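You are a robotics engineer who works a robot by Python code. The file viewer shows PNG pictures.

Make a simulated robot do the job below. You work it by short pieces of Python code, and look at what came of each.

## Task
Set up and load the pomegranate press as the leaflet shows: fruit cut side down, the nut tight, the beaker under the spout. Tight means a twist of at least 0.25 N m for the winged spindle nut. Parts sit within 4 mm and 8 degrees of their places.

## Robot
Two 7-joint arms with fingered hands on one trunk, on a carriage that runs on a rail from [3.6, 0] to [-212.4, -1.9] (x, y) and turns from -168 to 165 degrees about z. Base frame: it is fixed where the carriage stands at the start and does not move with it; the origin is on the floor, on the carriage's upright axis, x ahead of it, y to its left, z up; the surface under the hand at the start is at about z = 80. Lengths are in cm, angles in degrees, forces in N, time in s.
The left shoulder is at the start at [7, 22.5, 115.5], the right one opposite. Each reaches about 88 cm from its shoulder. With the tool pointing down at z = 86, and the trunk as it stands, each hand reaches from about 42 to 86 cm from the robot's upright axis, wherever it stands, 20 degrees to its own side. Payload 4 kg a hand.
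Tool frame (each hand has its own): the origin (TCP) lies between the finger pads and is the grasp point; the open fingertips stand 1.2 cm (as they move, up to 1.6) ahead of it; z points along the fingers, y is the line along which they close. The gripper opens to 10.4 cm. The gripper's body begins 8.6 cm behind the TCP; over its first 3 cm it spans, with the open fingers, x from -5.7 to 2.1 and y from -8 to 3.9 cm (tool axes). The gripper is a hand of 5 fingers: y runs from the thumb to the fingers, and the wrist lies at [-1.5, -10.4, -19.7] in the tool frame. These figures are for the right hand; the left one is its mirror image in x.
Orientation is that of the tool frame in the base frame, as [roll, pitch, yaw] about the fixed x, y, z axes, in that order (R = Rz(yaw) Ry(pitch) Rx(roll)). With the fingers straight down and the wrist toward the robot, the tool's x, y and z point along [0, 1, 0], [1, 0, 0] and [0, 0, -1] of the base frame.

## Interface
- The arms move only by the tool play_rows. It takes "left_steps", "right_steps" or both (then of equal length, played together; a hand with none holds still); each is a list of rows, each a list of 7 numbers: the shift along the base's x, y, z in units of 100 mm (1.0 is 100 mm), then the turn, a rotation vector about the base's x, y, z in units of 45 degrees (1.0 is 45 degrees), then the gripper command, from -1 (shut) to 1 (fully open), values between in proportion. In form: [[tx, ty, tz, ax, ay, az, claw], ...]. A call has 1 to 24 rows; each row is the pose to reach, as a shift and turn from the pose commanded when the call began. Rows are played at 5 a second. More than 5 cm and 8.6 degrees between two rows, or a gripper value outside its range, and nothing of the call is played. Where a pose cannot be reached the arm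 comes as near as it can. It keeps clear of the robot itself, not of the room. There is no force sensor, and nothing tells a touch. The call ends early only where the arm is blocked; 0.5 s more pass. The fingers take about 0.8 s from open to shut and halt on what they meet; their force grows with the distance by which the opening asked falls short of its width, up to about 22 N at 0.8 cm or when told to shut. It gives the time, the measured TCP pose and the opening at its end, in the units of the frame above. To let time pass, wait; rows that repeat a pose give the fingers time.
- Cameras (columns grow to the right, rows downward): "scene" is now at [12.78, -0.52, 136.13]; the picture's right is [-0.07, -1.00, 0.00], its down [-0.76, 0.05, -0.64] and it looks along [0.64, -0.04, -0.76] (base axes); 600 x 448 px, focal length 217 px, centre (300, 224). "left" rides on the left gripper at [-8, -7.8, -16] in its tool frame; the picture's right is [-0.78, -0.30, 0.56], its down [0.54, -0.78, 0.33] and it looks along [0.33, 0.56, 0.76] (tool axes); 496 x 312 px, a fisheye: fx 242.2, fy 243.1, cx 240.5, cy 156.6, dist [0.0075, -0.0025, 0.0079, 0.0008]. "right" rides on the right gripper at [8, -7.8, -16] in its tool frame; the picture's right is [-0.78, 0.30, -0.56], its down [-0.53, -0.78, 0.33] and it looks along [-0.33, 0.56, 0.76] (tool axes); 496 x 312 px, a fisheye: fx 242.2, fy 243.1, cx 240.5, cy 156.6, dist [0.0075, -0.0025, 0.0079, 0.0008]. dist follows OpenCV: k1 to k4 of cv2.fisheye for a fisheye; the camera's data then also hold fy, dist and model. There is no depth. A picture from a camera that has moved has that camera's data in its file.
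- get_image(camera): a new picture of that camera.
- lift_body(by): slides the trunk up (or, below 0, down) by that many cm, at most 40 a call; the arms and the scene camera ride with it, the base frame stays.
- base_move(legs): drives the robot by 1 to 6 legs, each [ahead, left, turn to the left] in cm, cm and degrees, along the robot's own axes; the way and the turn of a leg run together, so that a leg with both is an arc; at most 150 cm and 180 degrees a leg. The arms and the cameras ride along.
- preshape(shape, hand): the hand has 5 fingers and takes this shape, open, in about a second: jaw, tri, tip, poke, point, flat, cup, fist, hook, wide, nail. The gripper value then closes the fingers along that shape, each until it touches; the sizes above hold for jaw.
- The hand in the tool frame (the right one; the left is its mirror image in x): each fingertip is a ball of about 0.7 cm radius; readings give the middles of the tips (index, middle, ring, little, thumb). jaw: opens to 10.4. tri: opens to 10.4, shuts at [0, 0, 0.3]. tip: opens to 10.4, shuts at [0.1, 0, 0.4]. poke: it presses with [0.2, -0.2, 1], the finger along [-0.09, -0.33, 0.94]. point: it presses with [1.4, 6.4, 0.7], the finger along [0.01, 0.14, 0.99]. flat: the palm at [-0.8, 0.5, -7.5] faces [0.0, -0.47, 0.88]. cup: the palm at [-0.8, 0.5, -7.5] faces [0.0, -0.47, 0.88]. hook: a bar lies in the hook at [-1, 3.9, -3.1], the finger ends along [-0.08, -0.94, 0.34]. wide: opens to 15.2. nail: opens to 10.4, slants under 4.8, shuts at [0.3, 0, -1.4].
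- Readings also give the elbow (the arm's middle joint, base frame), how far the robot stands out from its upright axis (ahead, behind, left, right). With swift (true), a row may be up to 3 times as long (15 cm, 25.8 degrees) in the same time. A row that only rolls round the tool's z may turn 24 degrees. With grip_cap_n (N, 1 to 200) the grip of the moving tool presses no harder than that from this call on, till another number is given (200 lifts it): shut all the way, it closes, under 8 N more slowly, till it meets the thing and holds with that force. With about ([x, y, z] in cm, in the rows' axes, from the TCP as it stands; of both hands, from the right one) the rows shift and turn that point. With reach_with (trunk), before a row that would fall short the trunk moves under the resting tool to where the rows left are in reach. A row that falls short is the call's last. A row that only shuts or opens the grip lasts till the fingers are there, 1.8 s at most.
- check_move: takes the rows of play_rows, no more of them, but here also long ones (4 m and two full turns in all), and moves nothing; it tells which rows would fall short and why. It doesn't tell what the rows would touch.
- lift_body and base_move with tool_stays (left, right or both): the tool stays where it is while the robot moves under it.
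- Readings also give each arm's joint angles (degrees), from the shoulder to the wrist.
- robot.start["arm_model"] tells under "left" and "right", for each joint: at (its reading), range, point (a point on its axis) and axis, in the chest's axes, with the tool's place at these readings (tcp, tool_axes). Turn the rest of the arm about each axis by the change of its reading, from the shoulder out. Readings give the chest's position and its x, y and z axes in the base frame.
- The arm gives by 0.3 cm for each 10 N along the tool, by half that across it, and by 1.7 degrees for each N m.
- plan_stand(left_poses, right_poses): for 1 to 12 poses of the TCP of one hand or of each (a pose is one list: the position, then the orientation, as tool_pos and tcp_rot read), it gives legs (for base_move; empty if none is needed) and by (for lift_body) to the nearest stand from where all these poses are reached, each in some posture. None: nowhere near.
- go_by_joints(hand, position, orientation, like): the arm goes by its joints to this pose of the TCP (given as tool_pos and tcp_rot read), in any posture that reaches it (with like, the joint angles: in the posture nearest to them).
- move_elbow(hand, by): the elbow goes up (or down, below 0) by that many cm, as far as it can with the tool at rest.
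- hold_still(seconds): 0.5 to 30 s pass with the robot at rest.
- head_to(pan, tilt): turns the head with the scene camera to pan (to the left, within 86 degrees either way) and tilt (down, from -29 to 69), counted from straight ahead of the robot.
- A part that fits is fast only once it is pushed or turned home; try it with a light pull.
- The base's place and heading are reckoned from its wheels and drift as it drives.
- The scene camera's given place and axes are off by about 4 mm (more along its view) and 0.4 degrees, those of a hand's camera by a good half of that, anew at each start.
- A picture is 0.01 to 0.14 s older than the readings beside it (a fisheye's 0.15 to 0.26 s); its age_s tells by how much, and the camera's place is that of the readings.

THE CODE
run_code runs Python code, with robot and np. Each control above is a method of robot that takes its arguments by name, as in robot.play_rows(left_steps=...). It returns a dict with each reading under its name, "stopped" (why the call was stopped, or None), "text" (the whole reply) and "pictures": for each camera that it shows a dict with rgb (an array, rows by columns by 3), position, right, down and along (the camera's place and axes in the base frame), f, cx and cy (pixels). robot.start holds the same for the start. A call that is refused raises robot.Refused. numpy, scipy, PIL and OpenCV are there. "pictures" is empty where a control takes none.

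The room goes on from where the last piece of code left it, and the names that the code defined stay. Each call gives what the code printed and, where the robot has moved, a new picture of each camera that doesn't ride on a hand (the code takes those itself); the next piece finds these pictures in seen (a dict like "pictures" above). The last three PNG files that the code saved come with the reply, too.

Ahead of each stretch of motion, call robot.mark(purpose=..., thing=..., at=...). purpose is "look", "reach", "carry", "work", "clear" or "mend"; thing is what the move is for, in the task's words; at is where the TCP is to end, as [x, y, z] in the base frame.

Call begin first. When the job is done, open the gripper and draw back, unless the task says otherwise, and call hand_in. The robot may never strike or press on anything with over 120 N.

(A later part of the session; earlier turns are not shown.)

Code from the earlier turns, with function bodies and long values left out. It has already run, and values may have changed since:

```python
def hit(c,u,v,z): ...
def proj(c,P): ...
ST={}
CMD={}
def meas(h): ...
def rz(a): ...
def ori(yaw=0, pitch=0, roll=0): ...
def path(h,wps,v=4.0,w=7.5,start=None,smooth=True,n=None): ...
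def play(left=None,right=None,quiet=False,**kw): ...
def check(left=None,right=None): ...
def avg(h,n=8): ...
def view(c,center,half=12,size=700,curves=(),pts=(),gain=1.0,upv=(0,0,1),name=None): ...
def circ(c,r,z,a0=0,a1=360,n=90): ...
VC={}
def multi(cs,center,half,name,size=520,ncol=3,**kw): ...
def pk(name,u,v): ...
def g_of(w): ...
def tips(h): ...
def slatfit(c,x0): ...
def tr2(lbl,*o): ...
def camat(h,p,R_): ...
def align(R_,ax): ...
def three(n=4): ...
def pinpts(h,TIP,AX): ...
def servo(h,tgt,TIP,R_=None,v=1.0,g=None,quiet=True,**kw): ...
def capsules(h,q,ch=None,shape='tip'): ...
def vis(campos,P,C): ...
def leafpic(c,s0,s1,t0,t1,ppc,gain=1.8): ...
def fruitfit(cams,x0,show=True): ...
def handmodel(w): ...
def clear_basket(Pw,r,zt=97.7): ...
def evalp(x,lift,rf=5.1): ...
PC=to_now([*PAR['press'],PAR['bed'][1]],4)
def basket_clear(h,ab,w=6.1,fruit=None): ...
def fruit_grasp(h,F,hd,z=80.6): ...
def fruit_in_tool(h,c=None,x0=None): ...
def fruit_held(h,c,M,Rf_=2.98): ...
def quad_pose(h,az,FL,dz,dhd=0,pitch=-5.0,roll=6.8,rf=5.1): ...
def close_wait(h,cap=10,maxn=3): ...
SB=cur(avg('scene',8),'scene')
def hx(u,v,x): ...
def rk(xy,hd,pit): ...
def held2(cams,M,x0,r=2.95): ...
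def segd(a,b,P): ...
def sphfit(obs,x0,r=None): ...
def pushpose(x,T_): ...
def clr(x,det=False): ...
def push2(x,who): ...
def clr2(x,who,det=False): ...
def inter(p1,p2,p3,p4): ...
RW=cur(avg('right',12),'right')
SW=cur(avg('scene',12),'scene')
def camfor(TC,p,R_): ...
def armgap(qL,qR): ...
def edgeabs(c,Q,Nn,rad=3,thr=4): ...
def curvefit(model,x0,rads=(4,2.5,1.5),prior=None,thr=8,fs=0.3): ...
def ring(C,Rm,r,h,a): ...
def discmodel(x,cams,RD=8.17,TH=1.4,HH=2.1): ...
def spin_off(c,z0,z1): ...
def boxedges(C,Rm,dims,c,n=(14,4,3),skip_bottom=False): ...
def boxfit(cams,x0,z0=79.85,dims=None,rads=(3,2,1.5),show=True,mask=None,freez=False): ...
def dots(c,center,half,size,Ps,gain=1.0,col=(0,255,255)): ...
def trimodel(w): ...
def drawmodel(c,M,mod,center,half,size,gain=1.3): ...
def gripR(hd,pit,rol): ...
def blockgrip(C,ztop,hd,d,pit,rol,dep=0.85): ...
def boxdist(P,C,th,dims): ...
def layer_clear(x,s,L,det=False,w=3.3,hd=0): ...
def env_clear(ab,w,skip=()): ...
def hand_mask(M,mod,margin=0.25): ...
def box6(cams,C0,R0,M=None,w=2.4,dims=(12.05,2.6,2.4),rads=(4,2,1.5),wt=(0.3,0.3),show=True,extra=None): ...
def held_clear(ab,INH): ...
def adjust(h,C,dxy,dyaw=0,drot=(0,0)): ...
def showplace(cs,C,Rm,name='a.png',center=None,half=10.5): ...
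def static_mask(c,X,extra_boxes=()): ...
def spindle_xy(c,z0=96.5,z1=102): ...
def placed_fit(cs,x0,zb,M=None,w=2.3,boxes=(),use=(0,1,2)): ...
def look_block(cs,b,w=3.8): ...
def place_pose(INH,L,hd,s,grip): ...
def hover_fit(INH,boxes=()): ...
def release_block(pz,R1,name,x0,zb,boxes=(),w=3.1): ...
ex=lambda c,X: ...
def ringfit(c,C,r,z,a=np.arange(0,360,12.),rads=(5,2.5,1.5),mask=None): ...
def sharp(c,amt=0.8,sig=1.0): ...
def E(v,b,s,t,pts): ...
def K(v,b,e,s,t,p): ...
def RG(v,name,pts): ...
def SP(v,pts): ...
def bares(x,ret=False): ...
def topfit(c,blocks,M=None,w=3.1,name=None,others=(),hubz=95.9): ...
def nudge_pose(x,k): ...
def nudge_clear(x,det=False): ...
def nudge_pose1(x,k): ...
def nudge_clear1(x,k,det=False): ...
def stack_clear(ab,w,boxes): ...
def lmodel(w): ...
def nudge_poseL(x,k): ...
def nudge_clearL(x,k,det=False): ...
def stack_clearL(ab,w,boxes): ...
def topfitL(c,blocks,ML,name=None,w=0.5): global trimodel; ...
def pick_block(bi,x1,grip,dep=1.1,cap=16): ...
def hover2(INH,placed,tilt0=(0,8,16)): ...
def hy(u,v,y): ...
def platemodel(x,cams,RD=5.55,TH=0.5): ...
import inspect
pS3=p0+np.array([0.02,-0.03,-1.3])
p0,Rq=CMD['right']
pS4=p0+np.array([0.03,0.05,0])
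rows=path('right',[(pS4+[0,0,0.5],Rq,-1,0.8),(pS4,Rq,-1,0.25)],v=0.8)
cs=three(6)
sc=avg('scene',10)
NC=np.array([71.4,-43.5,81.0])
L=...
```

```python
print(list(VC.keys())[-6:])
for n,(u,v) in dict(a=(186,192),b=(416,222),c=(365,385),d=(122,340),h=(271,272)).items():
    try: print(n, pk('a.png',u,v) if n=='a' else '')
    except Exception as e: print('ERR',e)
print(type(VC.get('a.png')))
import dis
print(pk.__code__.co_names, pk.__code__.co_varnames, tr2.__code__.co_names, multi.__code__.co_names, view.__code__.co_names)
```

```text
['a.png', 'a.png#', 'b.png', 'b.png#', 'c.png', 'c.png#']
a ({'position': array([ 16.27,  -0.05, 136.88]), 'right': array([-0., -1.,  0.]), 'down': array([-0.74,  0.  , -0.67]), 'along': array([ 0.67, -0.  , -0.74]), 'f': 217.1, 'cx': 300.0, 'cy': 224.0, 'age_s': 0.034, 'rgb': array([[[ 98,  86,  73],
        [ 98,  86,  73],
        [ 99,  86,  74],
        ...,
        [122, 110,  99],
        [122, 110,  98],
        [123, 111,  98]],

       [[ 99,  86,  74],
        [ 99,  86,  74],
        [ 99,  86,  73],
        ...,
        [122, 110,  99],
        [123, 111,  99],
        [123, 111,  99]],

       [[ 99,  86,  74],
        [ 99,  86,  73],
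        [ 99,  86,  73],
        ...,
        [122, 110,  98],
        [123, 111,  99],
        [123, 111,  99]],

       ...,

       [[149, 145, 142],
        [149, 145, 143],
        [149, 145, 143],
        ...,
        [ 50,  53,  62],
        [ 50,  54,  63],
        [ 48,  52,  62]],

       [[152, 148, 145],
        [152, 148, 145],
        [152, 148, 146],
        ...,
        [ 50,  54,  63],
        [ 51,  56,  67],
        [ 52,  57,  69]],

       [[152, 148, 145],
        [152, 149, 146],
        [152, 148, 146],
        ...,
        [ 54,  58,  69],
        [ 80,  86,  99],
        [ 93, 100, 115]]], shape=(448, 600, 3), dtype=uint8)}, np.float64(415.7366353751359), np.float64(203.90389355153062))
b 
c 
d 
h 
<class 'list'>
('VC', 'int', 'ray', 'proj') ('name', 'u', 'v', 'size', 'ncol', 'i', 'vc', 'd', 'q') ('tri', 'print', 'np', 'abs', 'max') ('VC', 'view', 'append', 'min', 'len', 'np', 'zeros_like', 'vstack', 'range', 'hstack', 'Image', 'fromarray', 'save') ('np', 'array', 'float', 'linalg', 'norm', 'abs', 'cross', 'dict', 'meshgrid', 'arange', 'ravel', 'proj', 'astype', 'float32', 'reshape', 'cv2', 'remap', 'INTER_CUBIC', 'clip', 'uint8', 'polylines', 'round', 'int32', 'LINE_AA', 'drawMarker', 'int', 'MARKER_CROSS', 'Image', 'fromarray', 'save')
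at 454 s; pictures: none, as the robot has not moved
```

```python
import cv2
from PIL import Image
from scipy.optimize import minimize, least_squares
def nutparts(C,Rn,rh=1.55,H=2.25,L=4.3,t=0.3,z0=0.8,z1=2.0):
    a=np.radians(np.arange(0,360,15))
    hub=np.vstack([np.c_[rh*np.cos(a),rh*np.sin(a),np.full(len(a),z)] for z in (0,H)])
    out=[hub]
    for k in range(4):
        B=np.array([[x,y,z] for x in (rh*0.9,L) for y in (-t,t) for z in (z0,z1)])
        out.append(B@rz(90*k).T)
    return [C+P@Rn.T for P in out]
def roi(c,C,half=6):
    P=np.array([C+[x,y,z] for x in(-half,half) for y in(-half,half) for z in (-0.5,3)])
    Q=np.array([proj(c,p) for p in P]).reshape(len(P),-1)[:,:2]
    u0,v0=np.floor(Q.min(0)).astype(int); u1,v1=np.ceil(Q.max(0)).astype(int)
    Hh,Ww=c['rgb'].shape[:2]
    return max(u0,0),max(v0,0),min(u1,Ww),min(v1,Hh)
def sil(c,parts,box,S=8):
    u0,v0,u1,v1=box
    M=np.zeros(((v1-v0)*S,(u1-u0)*S),np.uint8)
    for P in parts:
        Q=np.asarray(proj(c,P))
        if Q.shape[0]!=len(P): Q=Q.T
        Q=(Q[:,:2]-[u0,v0]+0.5)*S-0.5
        h=cv2.convexHull(np.round(Q*16).astype(np.int32))
        cv2.fillConvexPoly(M,h,255,cv2.LINE_AA,4)
    return cv2.resize(M.astype(np.float32)/255,(u1-u0,v1-v0),interpolation=cv2.INTER_AREA)
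print(np.asarray(proj(sc,np.array([[71,-43,81.],[72,-43,81.],[72,-44,81.]]))))
def darkmap(c,box,lo=None):
    u0,v0,u1,v1=box
    I=c['rgb'][v0:v1,u0:u1].astype(float); g=I.mean(2)
    sat=(I.max(2)-I.min(2))/(g+10)
    bg=np.median(g[(sat<0.12)&(g>90)]); dk=np.percentile(g,3)+8
    D=np.clip((bg*0.93-g)/(bg*0.93-dk),0,1)
    W=(sat<0.17).astype(np.uint8); W=cv2.erode(W,np.ones((2,2),np.uint8))
    return D,W.astype(float)
cams=[sc,RW]; boxes=[roi(c,NC-[0,0,1],5.2) for c in cams]; DM=[darkmap(c,b) for c,b in zip(cams,boxes)]
def res(x):
    r=[]
    for i,(c,b,(D,W)) in enumerate(zip(cams,boxes,DM)):
        C=np.array([x[0],x[1],79.85])+(np.array([x[9],x[10],0]) if i==1 else 0)
        S_=cv2.GaussianBlur(sil(c,nutparts(C,rz(x[2]),*x[3:9]),b),(0,0),0.5)
        r.append(((S_-D)*W).ravel())
    return np.concatenate(r+[x[9:11]*1.0])
x0=np.array([71.5,-43.5,-10,1.55,2.25,4.3,0.3,0.8,2.0,0,0])
def lsq(res,x0,step,it=25):
    x=x0.astype(float).copy(); lam=1e-3; r=res(x)
    for k in range(it):
        J=np.array([(res(x+np.eye(len(x))[i]*step[i])-res(x-np.eye(len(x))[i]*step[i]))/2 for i in range(len(x))]).T
        for _ in range(6):
            A=J.T@J; d=-np.linalg.solve(A+lam*np.diag(np.diag(A))+1e-9*np.eye(len(x)),J.T@r)*step
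            r2=res(x+d)
            if r2@r2<r@r: x=x+d; r=r2; lam/=3; break
            lam*=5
        else: break
    return x,r@r
x,cost=lsq(res,x0,np.array([.08,.08,1.5]+[.06]*6+[.08,.08])); print(x,cost)
NX=x
ims=[]
for i,c in enumerate(cams):
    C=np.array([x[0],x[1],79.85])+(np.array([x[9],x[10],0]) if i==1 else 0)
    ims.append(np.asarray(dots(c,NC,7,600,np.vstack(nutparts(C,rz(x[2]),*x[3:9])),gain=1.5)))
Image.fromarray(np.hstack(ims)).save('a.png')
```

```text
[[418.55 214.14]
 [417.54 212.17]
 [420.28 212.17]]
[ 71.53 -42.87  -6.14   1.7    1.86   4.06   0.3    0.61   1.96   0.34  -0.44] 344.3000290981294
at 454 s; pictures: a.png
```

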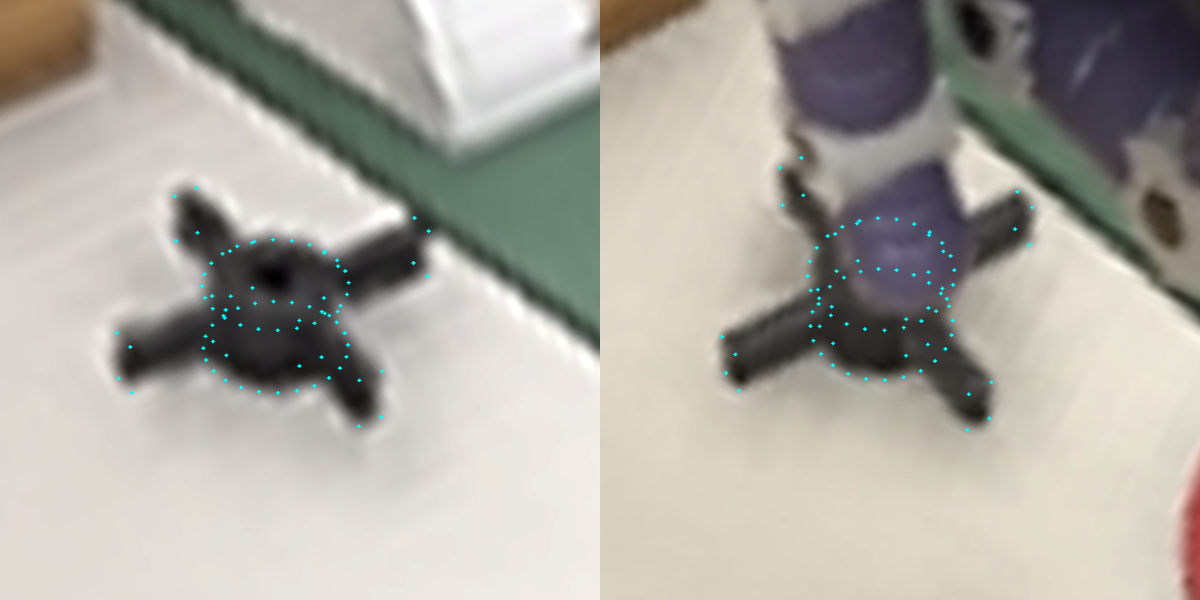

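```python
p0,Rq=CMD['right']
RN=ori(-51,0,0)
g5=g_of(5.0)
pH=np.array([71.6,-43.1,86.0])
wp=[(p0+[0,0,4.2],Rq,g5,2.2),(np.array([62.5,-14,107.0]),ori(-20,0,0),g5,4),(np.array([70,-38,94.0]),ori(-46,0,0),g5,4),(pH+[0,0,0.8],RN,g5,3),(pH,RN,g5,0.8)]
rows=path('right',wp)
print(len(rows))
print(check(right=rows))
```

```text
18
18 rows: every row is in reach
right fingertips at the last pose, as now bent (base frame): [[73.6, -44.1, 85.5], [72.1, -45.1, 85.6], [69.3, -44.2, 92.5], [68.4, -45.0, 93.0], [70.5, -41.6, 85.6]]
{'stopped': None, 'text': 'every row is in reach\nright fingertips at the last pose, as now bent (base frame): [[73.6, -44.1, 85.5], [72.1, -45.1, 85.6], [69.3, -44.2, 92.5], [68.4, -45.0, 93.0], [70.5, -41.6, 85.6]]', 'every row is in reach': '', 'right fingertips at the last pose, as now bent (base frame)': [[73.6, -44.1, 85.5], [72.1, -45.1, 85.6], [69.3, -44.2, 92.5], [68.4, -45.0, 93.0], [70.5, -41.6, 85.6]], 'pictures': {}}
at 454 s; pictures: scene
```

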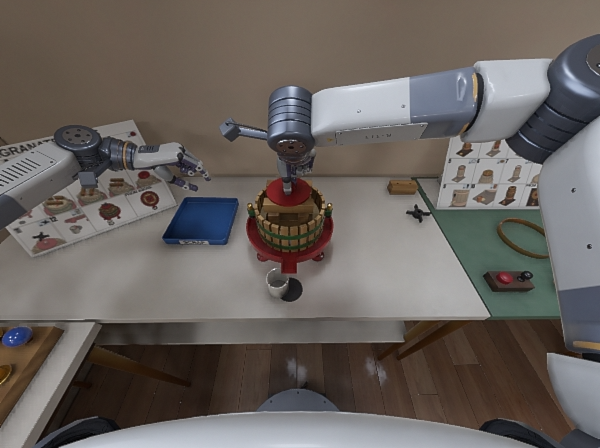

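```python
robot.mark(purpose='clear',thing='red plate',at=[58.9,2.35,107.7])
play(right=[(p0,Rq,g5)]*2,grip_cap_n=3)
print(tips('right'))
rows=path('right',wp)
robot.mark(purpose='reach',thing='winged spindle nut',at=[71.6,-43.1,81.3])
play(right=rows,grip_cap_n=200)
cs=three(6)
print(tips('right'))
multi(cs[:2],np.array([71.6,-43.1,82.0]),8,'a.png',size=700,ncol=2,gain=1.4)
multi(cs[1:],np.array([PC[0],PC[1],102.0]),9,'b.png',size=700,ncol=2,gain=1.3)
```

```text
TEXT: ["right joints allow a turn about the tool's z of: [120.0, -60.0]"]
right t 455.8 pos [ 58.78   2.37 103.46] err [-0.15  0.02 -0.04] rot err 0.0 w 5.1 J [112.4, 15.1, -103.5, 100.3, -107.4, 77.3, -86.1] elb [41.02, -29.82, 128.46]
[[ 62.07   3.01 103.11]
 [ 62.03   1.26 103.  ]
 [ 57.77  -0.24 108.98]
 [ 57.54  -1.36 109.48]
 [ 55.48   2.68 103.18]]
TEXT: ["right joints allow a turn about the tool's z of: [60.0, -50.0]"]
right t 460.0 pos [ 71.46 -43.31  86.01] err [-0.14 -0.21  0.01] rot err 0.2 w 5.08 J [95.6, 44.5, -119.3, 70.3, -117.4, 62.3, -89.3] elb [35.53, -45.24, 117.14]
[[ 74.19 -45.24  85.62]
 [ 72.9  -46.43  85.58]
 [ 69.05 -44.27  91.63]
 [ 68.09 -44.87  92.17]
 [ 69.39 -40.73  85.74]]
at 460 s; pictures: scene, a.png, b.png
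```

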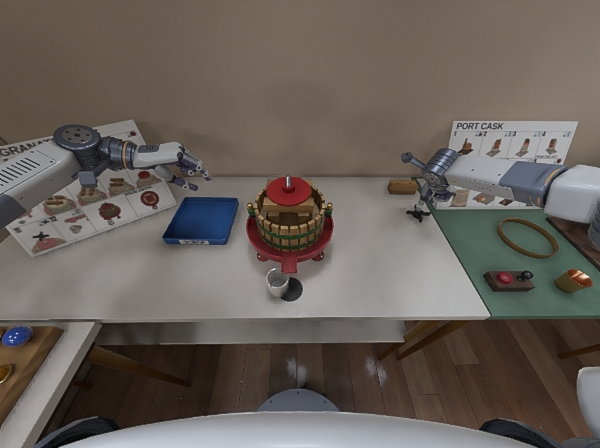

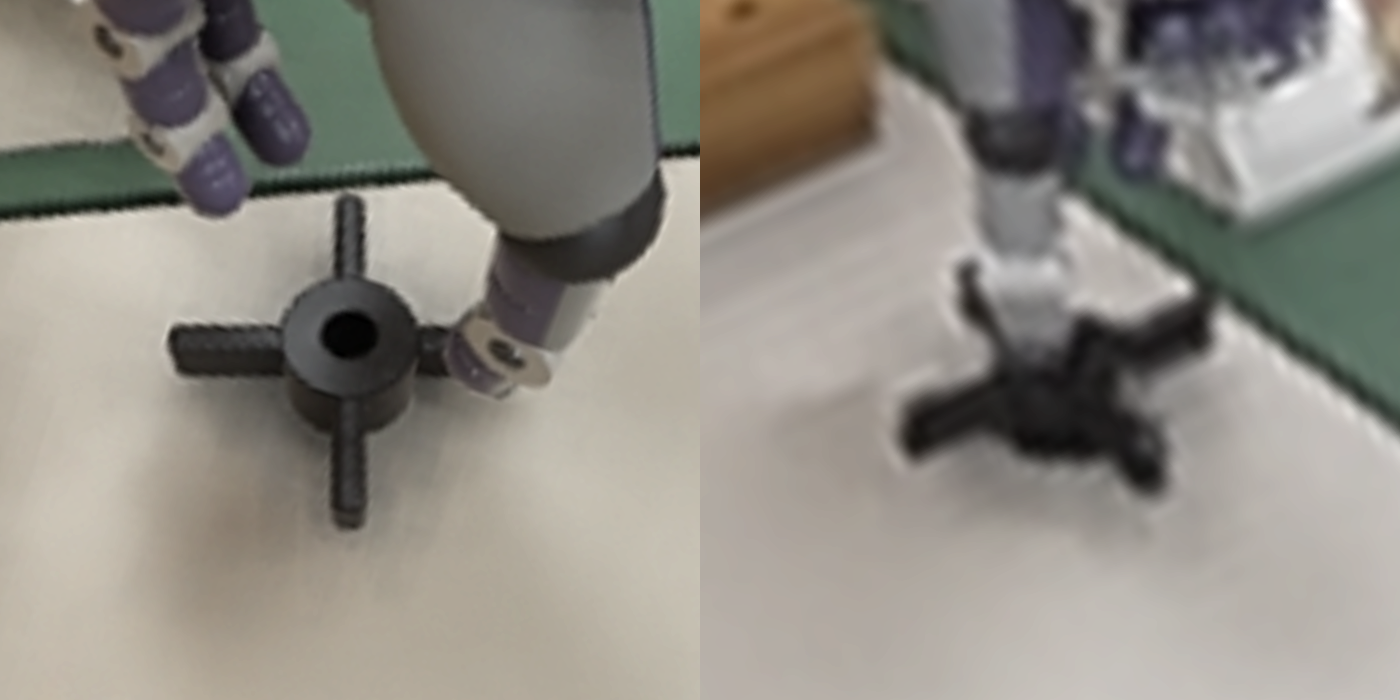

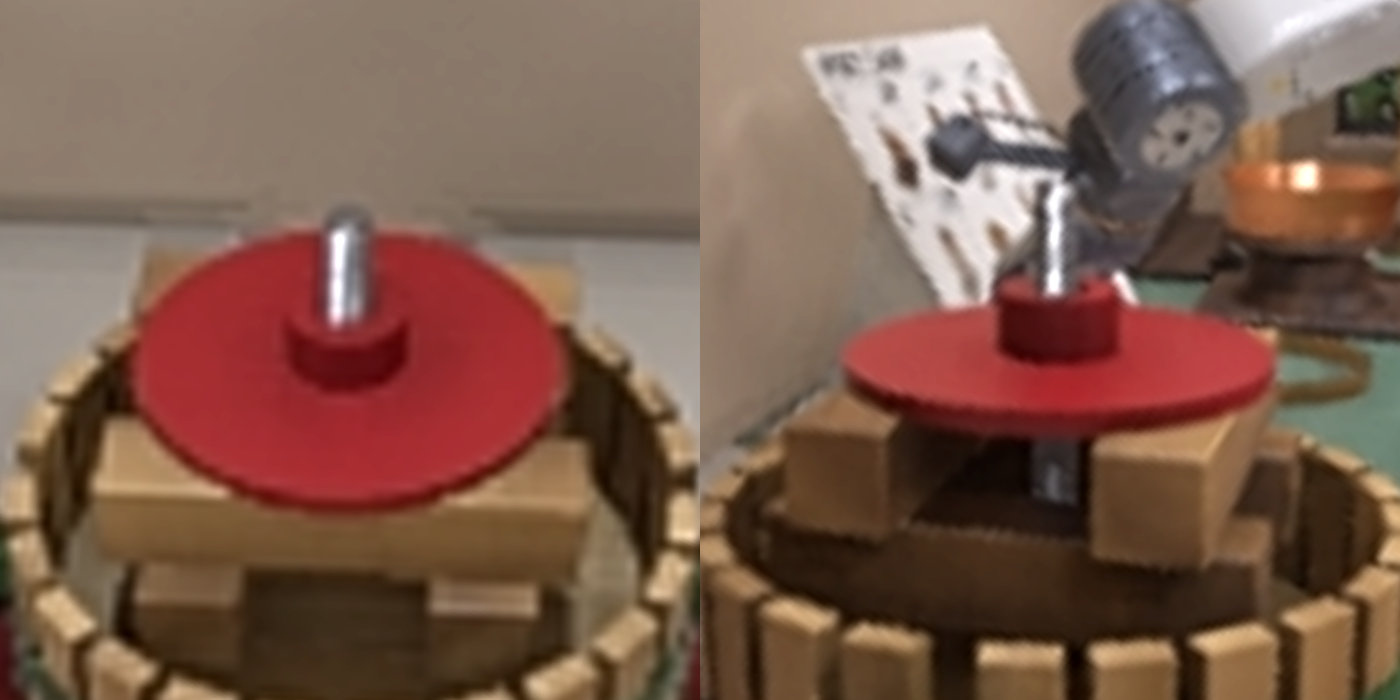

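```python
RNUT=cs[0]; c=RNUT
b=roi(c,np.array([71.6,-43.1,80]),5.2)
u0,v0,u1,v1=b
I=c['rgb'][v0:v1,u0:u1].astype(float); g=I.mean(2)
D=np.clip((105-g)/(105-65),0,1)
# mask: keep only pixels close to predicted outline, drop thumb / green
S0=sil(c,nutparts(np.array([71.6,-43.1,79.85]),rz(-6),1.55,2.1,4.1,0.3,0.7,2.0),b)
W=cv2.dilate((S0>0.3).astype(np.uint8),np.ones((11,11),np.uint8)).astype(float)
th=sil(c,[np.array([[69.39,-40.73,85.74]])+1.1*np.random.default_rng(0).normal(size=(200,3))/np.linalg.norm(np.random.default_rng(0).normal(size=(200,3)),axis=1)[:,None]],b)
W[th>0.05]=0
grn=cv2.dilate(((I[...,1]-I[...,0])>6).astype(np.uint8),np.ones((3,3),np.uint8)); W[(grn>0)&(S0<0.3)]=0
def res(x):
    S_=cv2.GaussianBlur(sil(c,nutparts(np.array([x[0],x[1],79.85]),rz(x[2]),*x[3:9]),b),(0,0),0.5)
    return ((S_-D)*W).ravel()
x,cost=lsq(res,np.array([71.6,-43.1,-6,1.55,2.1,4.1,0.3,0.7,2.0]),np.array([.05,.05,1]+[.04]*6)); print(x,cost)
NX=x
C=np.array([x[0],x[1],79.85])
Image.fromarray(np.asarray(dots(c,C+[0,0,1.5],5.5,1000,np.vstack(nutparts(C,rz(x[2]),*x[3:9])),gain=1.8))).save('a.png')
for H in (2.0,2.2,2.4): 
    print(H, hit(*pk('a.png#',349,334),79.85+H) if False else '')
```

```text
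[ 71.74 -42.42  -6.77   1.88   3.27   3.64   0.36   1.06   3.87] 162.32638962914777
2.0 
2.2 
2.4
at 460 s; pictures: a.png
```

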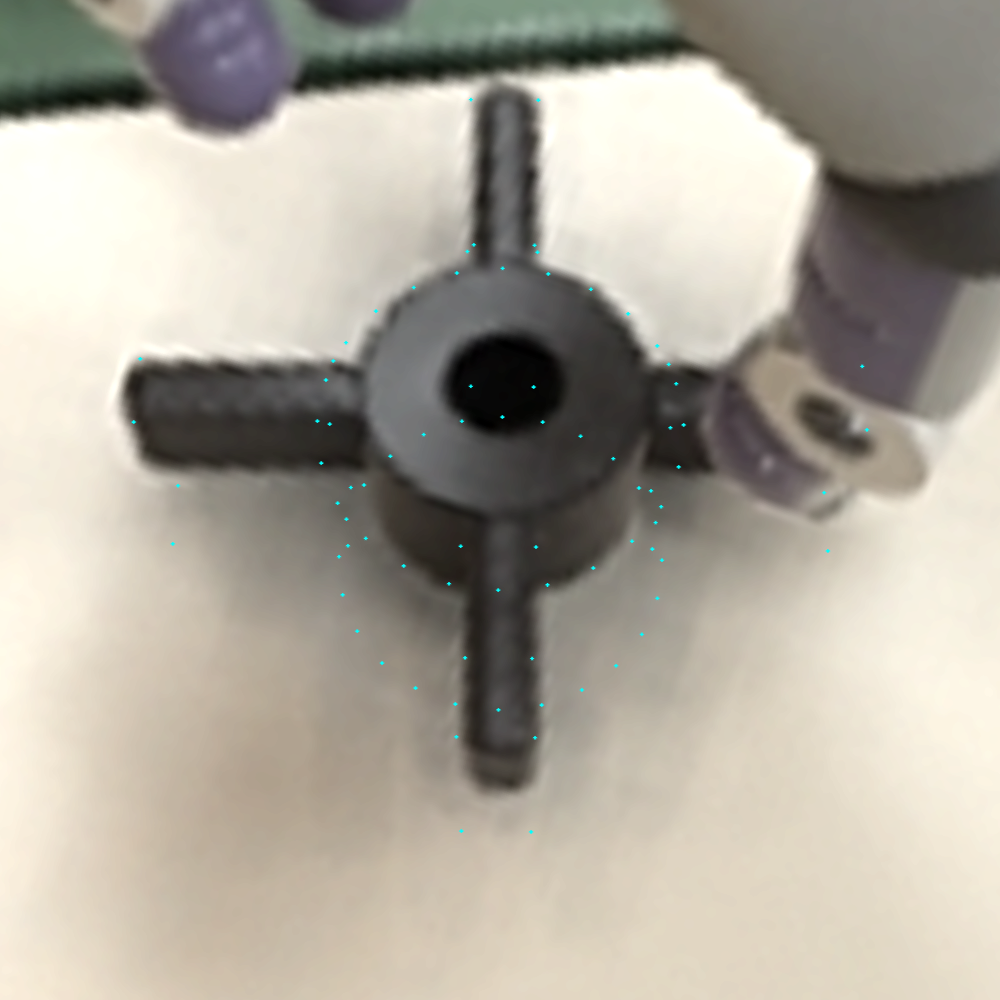

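```python
multi([c],C+[0,0,1.5],5.5,'c.png',size=1000,ncol=1,gain=1.8)
def hp(name,u,v,z):
    cc,uu,vv=pk(name,u,v); return hit(cc,uu,vv,z)
for H in (1.9,2.1,2.3):
    z=79.85+H
    P={k:hp('c.png',*uv,z) for k,uv in dict(c=(504,385),l=(364,387),r=(645,390),f=(503,513),b=(505,260),hl=(444,385),hr=(565,385)).items()}
    fb=hp('c.png',502,598,79.85)
    print(H,P['c'],'r',np.linalg.norm(P['l']-P['r'])/2,np.linalg.norm(P['f']-P['b'])/2,'hole',np.linalg.norm(P['hl']-P['hr']),'front top',P['f'][:2],'front bottom',fb[:2])
for z in (1.7,1.9,2.1):
    a=hp('c.png',508,88,79.85+z); n=hp('c.png',499,750,79.85+z); l=hp('c.png',126,385,79.85+z)
    print(z,(a+n)/2,np.linalg.norm(a-n)/2,np.degrees(np.arctan2(*(n-a)[1::-1])),l, np.linalg.norm(l-(a+n)/2))
for z in (0.6,0.8,1.0): print(z,hp('c.png',499,790,79.85+z))
print(hp('c.png',499,750,79.85+1.9))
```

```text
1.9 [ 71.56 -43.63  81.75] r 1.5572583227583074 1.6144432511965705 hole 1.3421848882481884 front top [ 71.74 -42.06] front bottom [ 71.77 -41.9 ]
2.1 [ 71.58 -43.51  81.95] r 1.5420155674175087 1.5986407583603077 hole 1.3290473146197723 front top [ 71.75 -41.96] front bottom [ 71.77 -41.9 ]
2.3 [ 71.59 -43.4   82.15] r 1.526772812076703 1.5828382655240458 hole 1.3159097409913718 front top [ 71.77 -41.86] front bottom [ 71.77 -41.9 ]
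1.7 [ 71.56 -43.65  81.55] 4.222185710732299 83.19978272986016 [ 75.76 -44.19  81.55] 4.23342600468356
1.9 [ 71.58 -43.53  81.75] 4.181258715712408 83.19978272986019 [ 75.73 -44.07  81.75] 4.192390053903293
2.1 [ 71.59 -43.42  81.95] 4.140331720692528 83.19978272986022 [ 75.71 -43.95  81.95] 4.151354103123025
0.6 [ 72.07 -39.4   80.45]
0.8 [ 72.08 -39.33  80.65]
1.0 [ 72.08 -39.26  80.85]
[ 72.07 -39.38  81.75]
at 460 s; pictures: c.png
```

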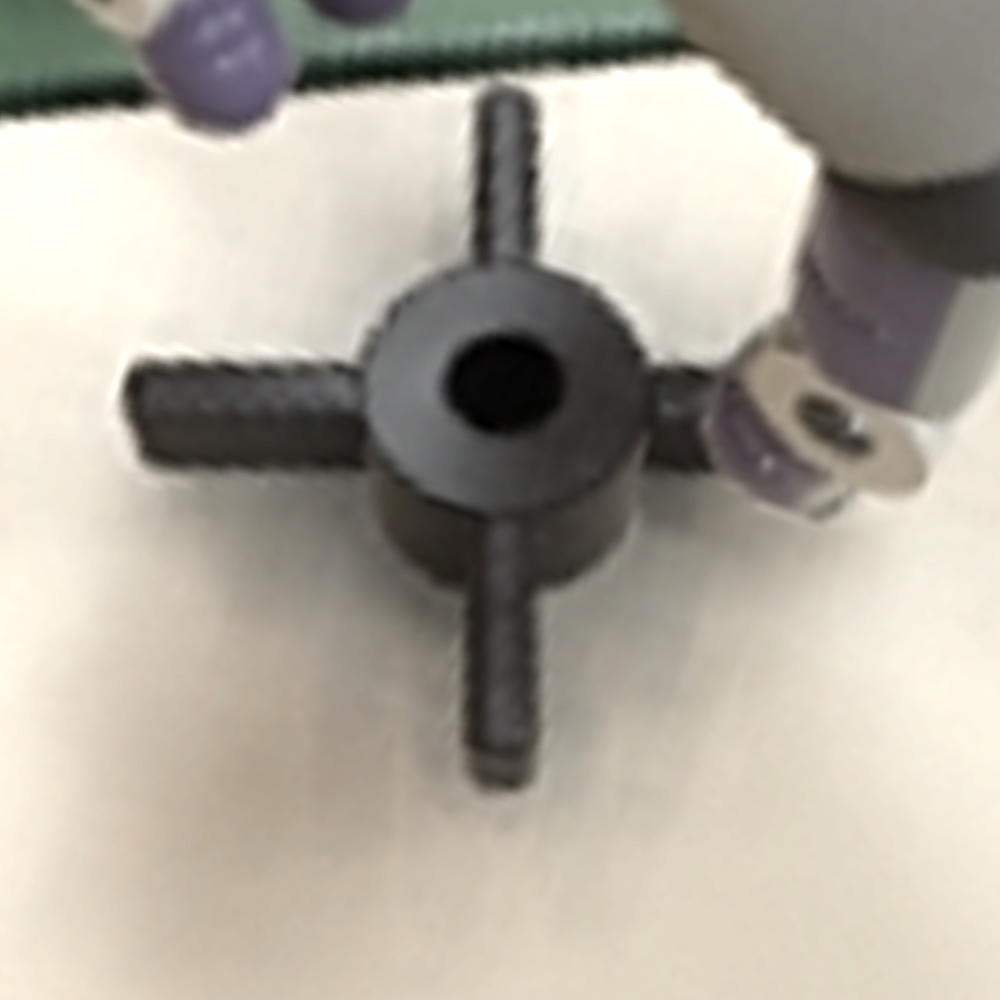

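```python
NUT=dict(rh=1.55,H=2.2,L=4.15,t=0.33,z0=0.7,z1=2.0)
RN=ori(-51.8,0,0)
pG=np.array([71.70,-43.22,81.4])
g45=g_of(4.6)
rows=path('right',[(pG+[0,0,1.0],RN,g45,1.6),(pG,RN,g45,0.5)])
print(len(rows))
play(right=rows)
print(tips('right'))
c=avg('right',4)
multi([c],np.array([71.6,-43.4,81.5]),6,'a.png',size=700,ncol=1,gain=1.6)
```

```text
5
TEXT: ["right joints allow a turn about the tool's z of: [50.0, -50.0]"]
right t 461.2 pos [ 71.65 -43.1   81.35] err [-0.05  0.12 -0.05] rot err 0.2 w 4.64 J [90.3, 42.4, -119.6, 66.6, -119.5, 58.4, -86.1] elb [36.08, -44.32, 115.04]
[[ 74.09 -44.95  81.  ]
 [ 72.8  -46.03  80.9 ]
 [ 69.22 -44.09  86.98]
 [ 68.31 -44.77  87.37]
 [ 69.72 -40.59  81.02]]
at 461 s; pictures: scene, a.png
```

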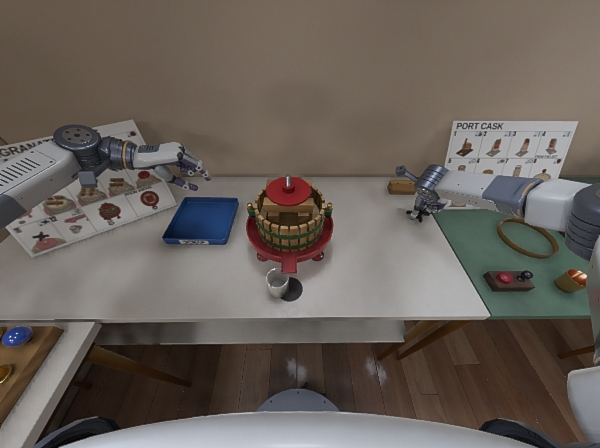

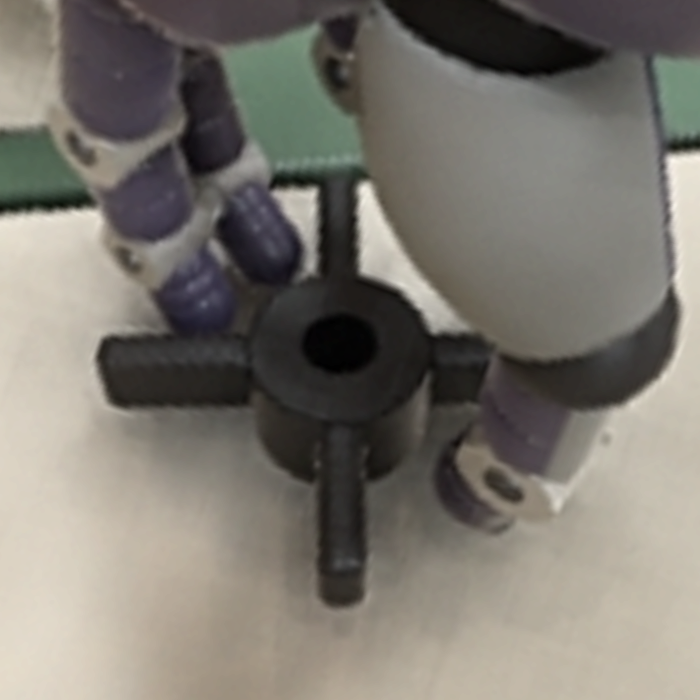

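```python
ctr=hp('a.png',339,345,82.05); print(ctr)
pm,Rm=meas('right')
d=ctr[:2]-pm[:2]; print(d)
d=np.clip(d,-0.4,0.4)*0.85
pG2=pG+np.r_[d,0]
rows=[(pG2,RN,g_of(4.0))]+[(pG2,RN,-1)]*7
play(right=rows,grip_cap_n=14)
print(tips('right'))
c=avg('right',4)
multi([c],np.array([71.6,-43.4,81.5]),6,'a.png',size=700,ncol=1,gain=1.6)
```

```text
[ 71.82 -43.13  82.05]
[ 0.17 -0.03]
TEXT: ["right joints allow a turn about the tool's z of: [50.0, -50.0]"]
right t 463.7 pos [ 71.72 -43.21  81.37] err [-0.12  0.04 -0.03] rot err 0.2 w 2.79 J [90.2, 42.2, -119.6, 66.2, -119.4, 58.3, -86.4] elb [36.38, -44.12, 115.2]
[[ 73.65 -44.28  80.93]
 [ 72.48 -45.46  81.01]
 [ 69.32 -44.27  87.76]
 [ 68.57 -45.03  88.35]
 [ 70.4  -41.62  81.08]]
at 464 s; pictures: scene, a.png
```

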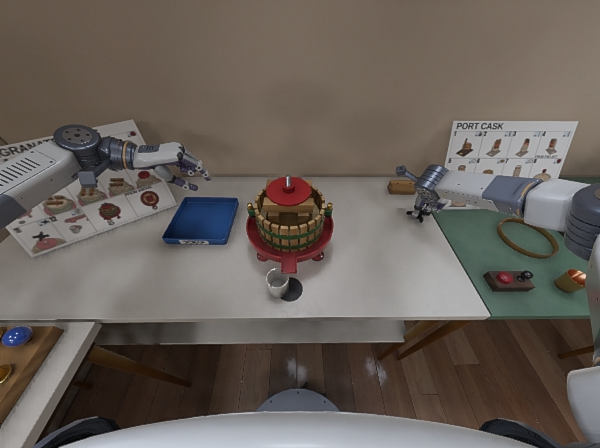

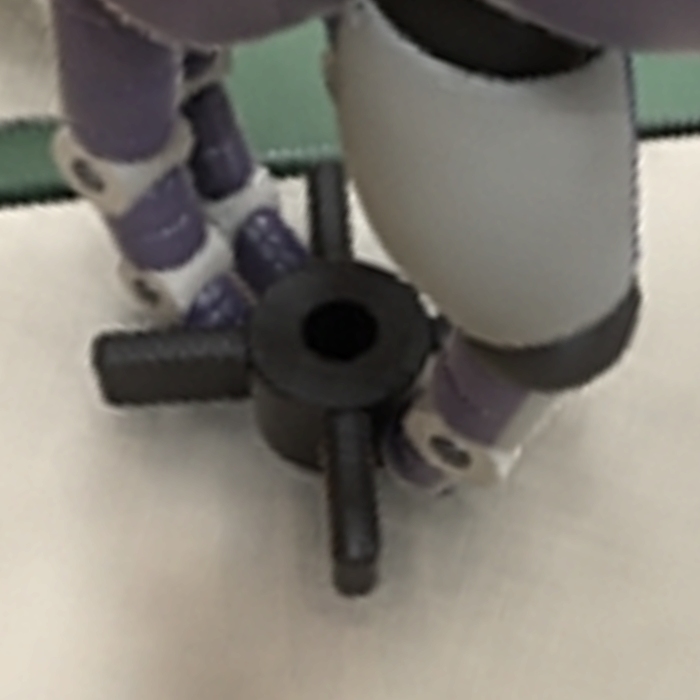

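```python
RS=ori(42,0,0)
pT=np.array([58.9,2.3,109.0])
wp=[(pG2+[0,0,3],RN,-1,1.2),(np.array([69.5,-37,96.0]),ori(-36,0,0),-1,3.5),(np.array([62.5,-14,109.0]),ori(10,0,0),-1,3.5),(pT+[0,-0.5,0.9],ori(40,0,0),-1,3),(pT,RS,-1,0.6)]
rows=path('right',wp); print(len(rows))
r=check(right=rows[:24])
```

```text
22
22 rows: every row is in reach
right fingertips at the last pose, as now bent (base frame): [[59.8, 4.4, 108.5], [61.0, 3.2, 108.6], [60.1, 0.1, 115.3], [60.8, -0.7, 115.9], [57.3, 1.0, 108.6]]
at 464 s; pictures: scene
```

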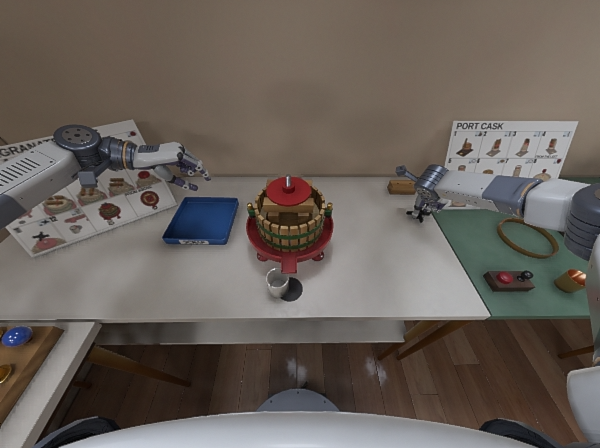

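```python
robot.mark(purpose='carry',thing='winged spindle nut',at=[58.9,2.3,107.7])
c_before=c
play(right=rows[:3],grip_cap_n=14)
c1=avg('right',2)
df=np.abs(c1['rgb'].astype(float)-c_before['rgb'].astype(float)).mean(2)
u,v=np.round(proj(c_before,np.array([[71.8,-43.3,82.05]]))[0]).astype(int)
dd=df[v-8:v+8,u-8:u+8].mean(); print('hub diff',dd, ST.get('right') is not None)
if dd<15:
    play(right=rows[3:],grip_cap_n=14)
    cs=three(6)
    multi(cs,np.array([PC[0],PC[1],107.0]),6,'a.png',size=600,ncol=3,pts=[np.array([PC[0],PC[1],106.25])],gain=1.4)
else:
    multi([c1],meas('right')[0],7,'a.png',size=700,ncol=1,gain=1.6)
```

```text
TEXT: ["right joints allow a turn about the tool's z of: [60.0, -50.0]"]
right t 464.9 pos [ 71.64 -42.5   85.5 ] err [ 0.04  0.1  -0.11] rot err 0.2 w 2.56 J [94.8, 44.1, -118.6, 70.5, -118.0, 62.2, -89.5] elb [35.35, -45.12, 117.25]
hub diff 6.4375 False
TEXT: ["right joints allow a turn about the tool's z of: [140.0, -10.0]"]
right t 469.2 pos [ 58.9    2.62 109.06] err [0.   0.32 0.06] rot err 0.2 w 2.57 J [112.5, 24.5, -97.2, 96.3, -89.1, 58.3, -146.3] elb [39.59, -35.02, 127.84]
at 469 s; pictures: scene, a.png
```

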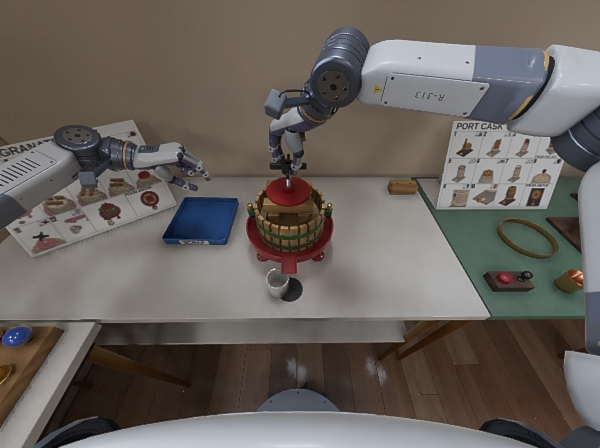

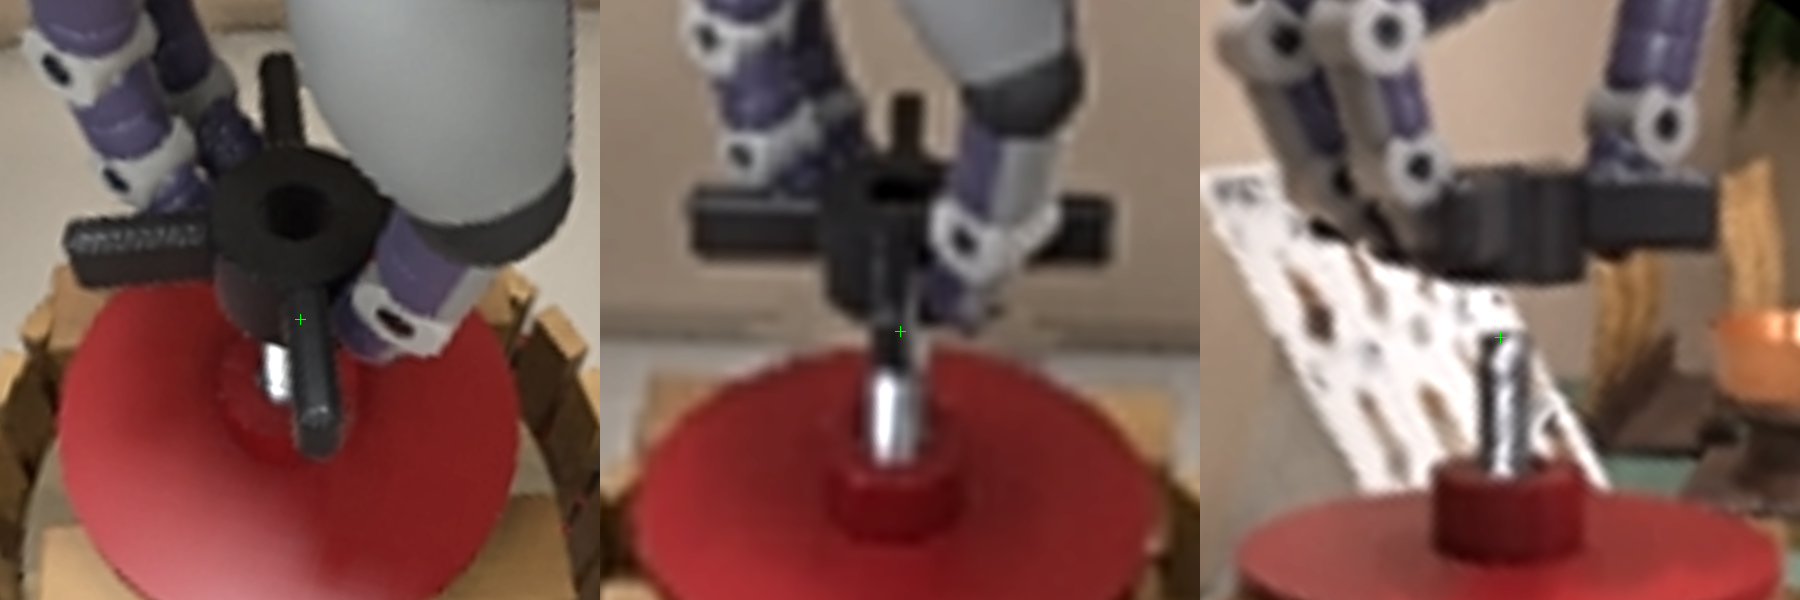

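```python
cs=three(12)
Cn=np.array([58.87,2.3,107.5])
def nutcurves(C,Rn):
    P=nutparts(C,Rn,**NUT)
    cur_=[np.vstack([P[0][:24],P[0][:1]]),np.vstack([P[0][24:],P[0][24:25]])]
    for B in P[1:]:
        cur_+= [B[[0,4,5,1]],B[[2,6,7,3]],B[[4,6]],B[[5,7]]]
    return cur_
multi(cs,np.array([PC[0],PC[1],108.0]),5,'a.png',size=660,ncol=3,gain=2.0)
multi(cs,np.array([PC[0],PC[1],108.0]),5,'b.png',size=660,ncol=3,gain=2.0,curves=nutcurves(Cn,rz(-1)))
print(tips('right'),meas('right'))
```

```text
[[ 59.8    4.59 108.63]
 [ 60.98   3.44 108.7 ]
 [ 60.2    0.5  115.66]
 [ 61.04  -0.45 116.14]
 [ 57.27   1.3  108.83]] (array([ 58.9 ,   2.62, 109.06]), array([[-0.67,  0.74,  0.  ],
       [ 0.74,  0.67, -0.  ],
       [-0.  ,  0.  , -1.  ]]))
at 469 s; pictures: a.png, b.png
```

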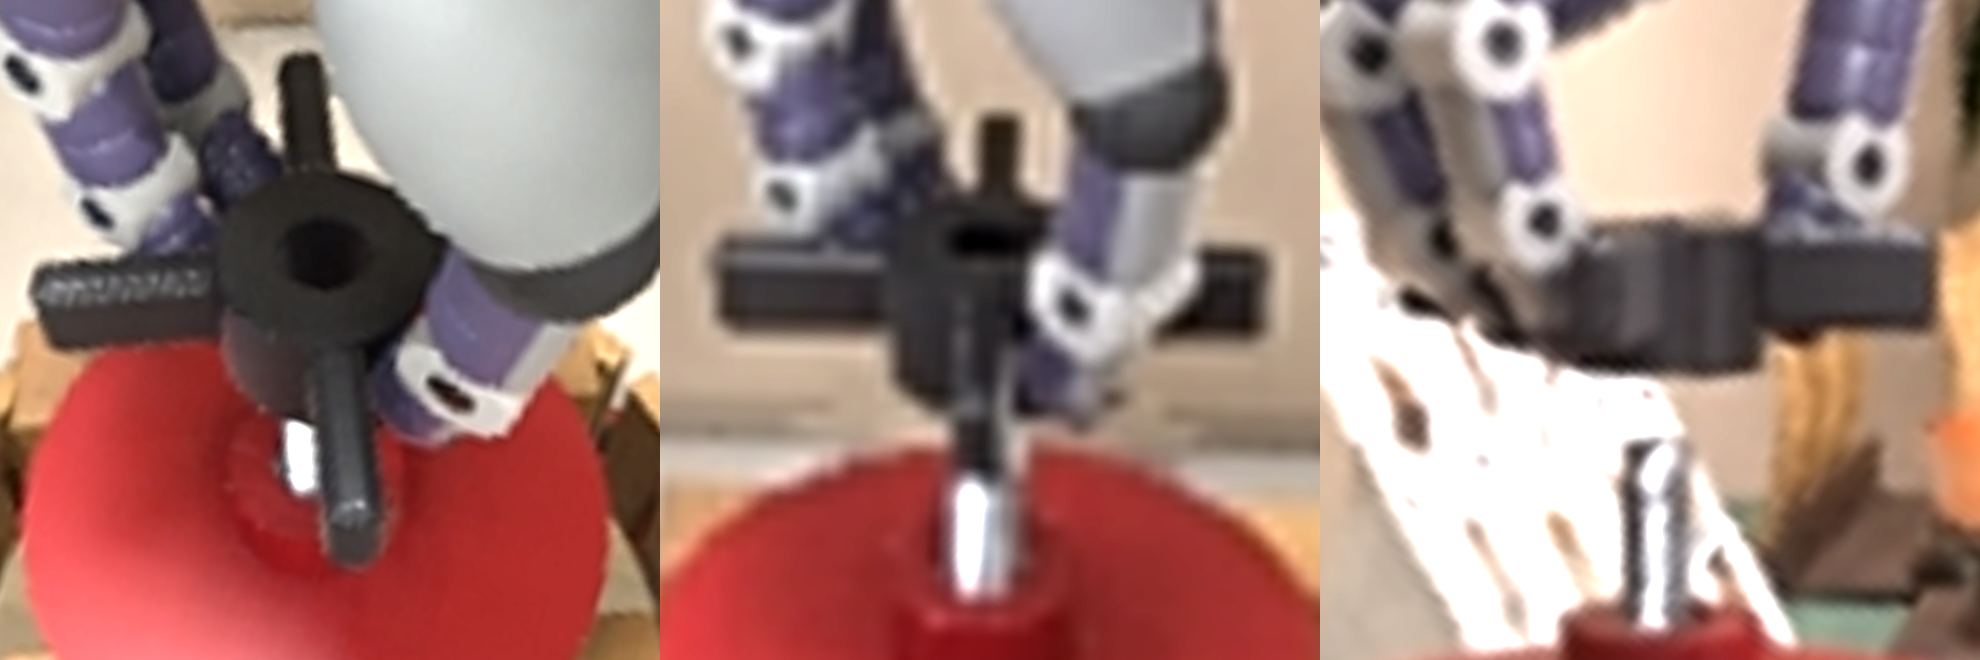

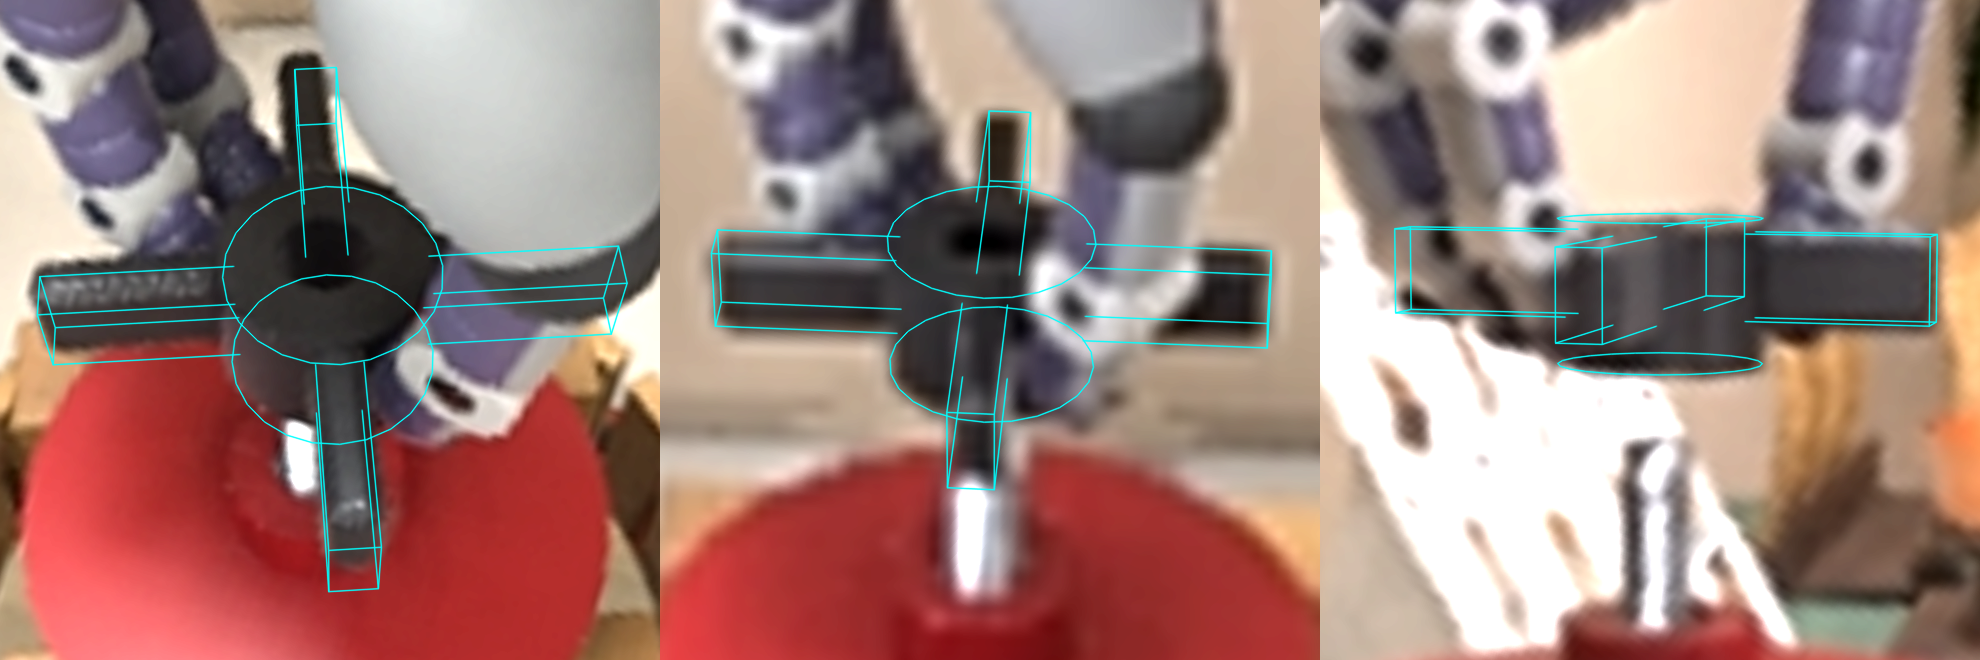

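```python
p0,_=CMD['right']
pT2=p0+np.array([0.08,0.2,-1.0])
rows=path('right',[(pT2,RS,-1)],v=0.35)
play(right=rows,grip_cap_n=14)
cs=three(10)
pm,_=meas('right')
Cn2=Cn+(pm-np.array([58.9,2.62,109.06])); print(Cn2)
multi(cs,np.array([PC[0],PC[1],106.5]),5,'a.png',size=660,ncol=3,gain=1.6)
multi(cs,np.array([PC[0],PC[1],106.5]),5,'b.png',size=660,ncol=3,gain=1.6,curves=nutcurves(Cn2,rz(-1)))
```

```text
TEXT: ["right joints allow a turn about the tool's z of: [140.0, -10.0]"]
right t 470.0 pos [ 58.99   2.75 107.92] err [ 0.01  0.25 -0.08] rot err 0.1 w 2.57 J [111.7, 24.5, -97.7, 96.8, -90.4, 57.4, -145.5] elb [39.48, -34.9, 127.74]
[ 58.96   2.43 106.36]
at 470 s; pictures: scene, a.png, b.png
```

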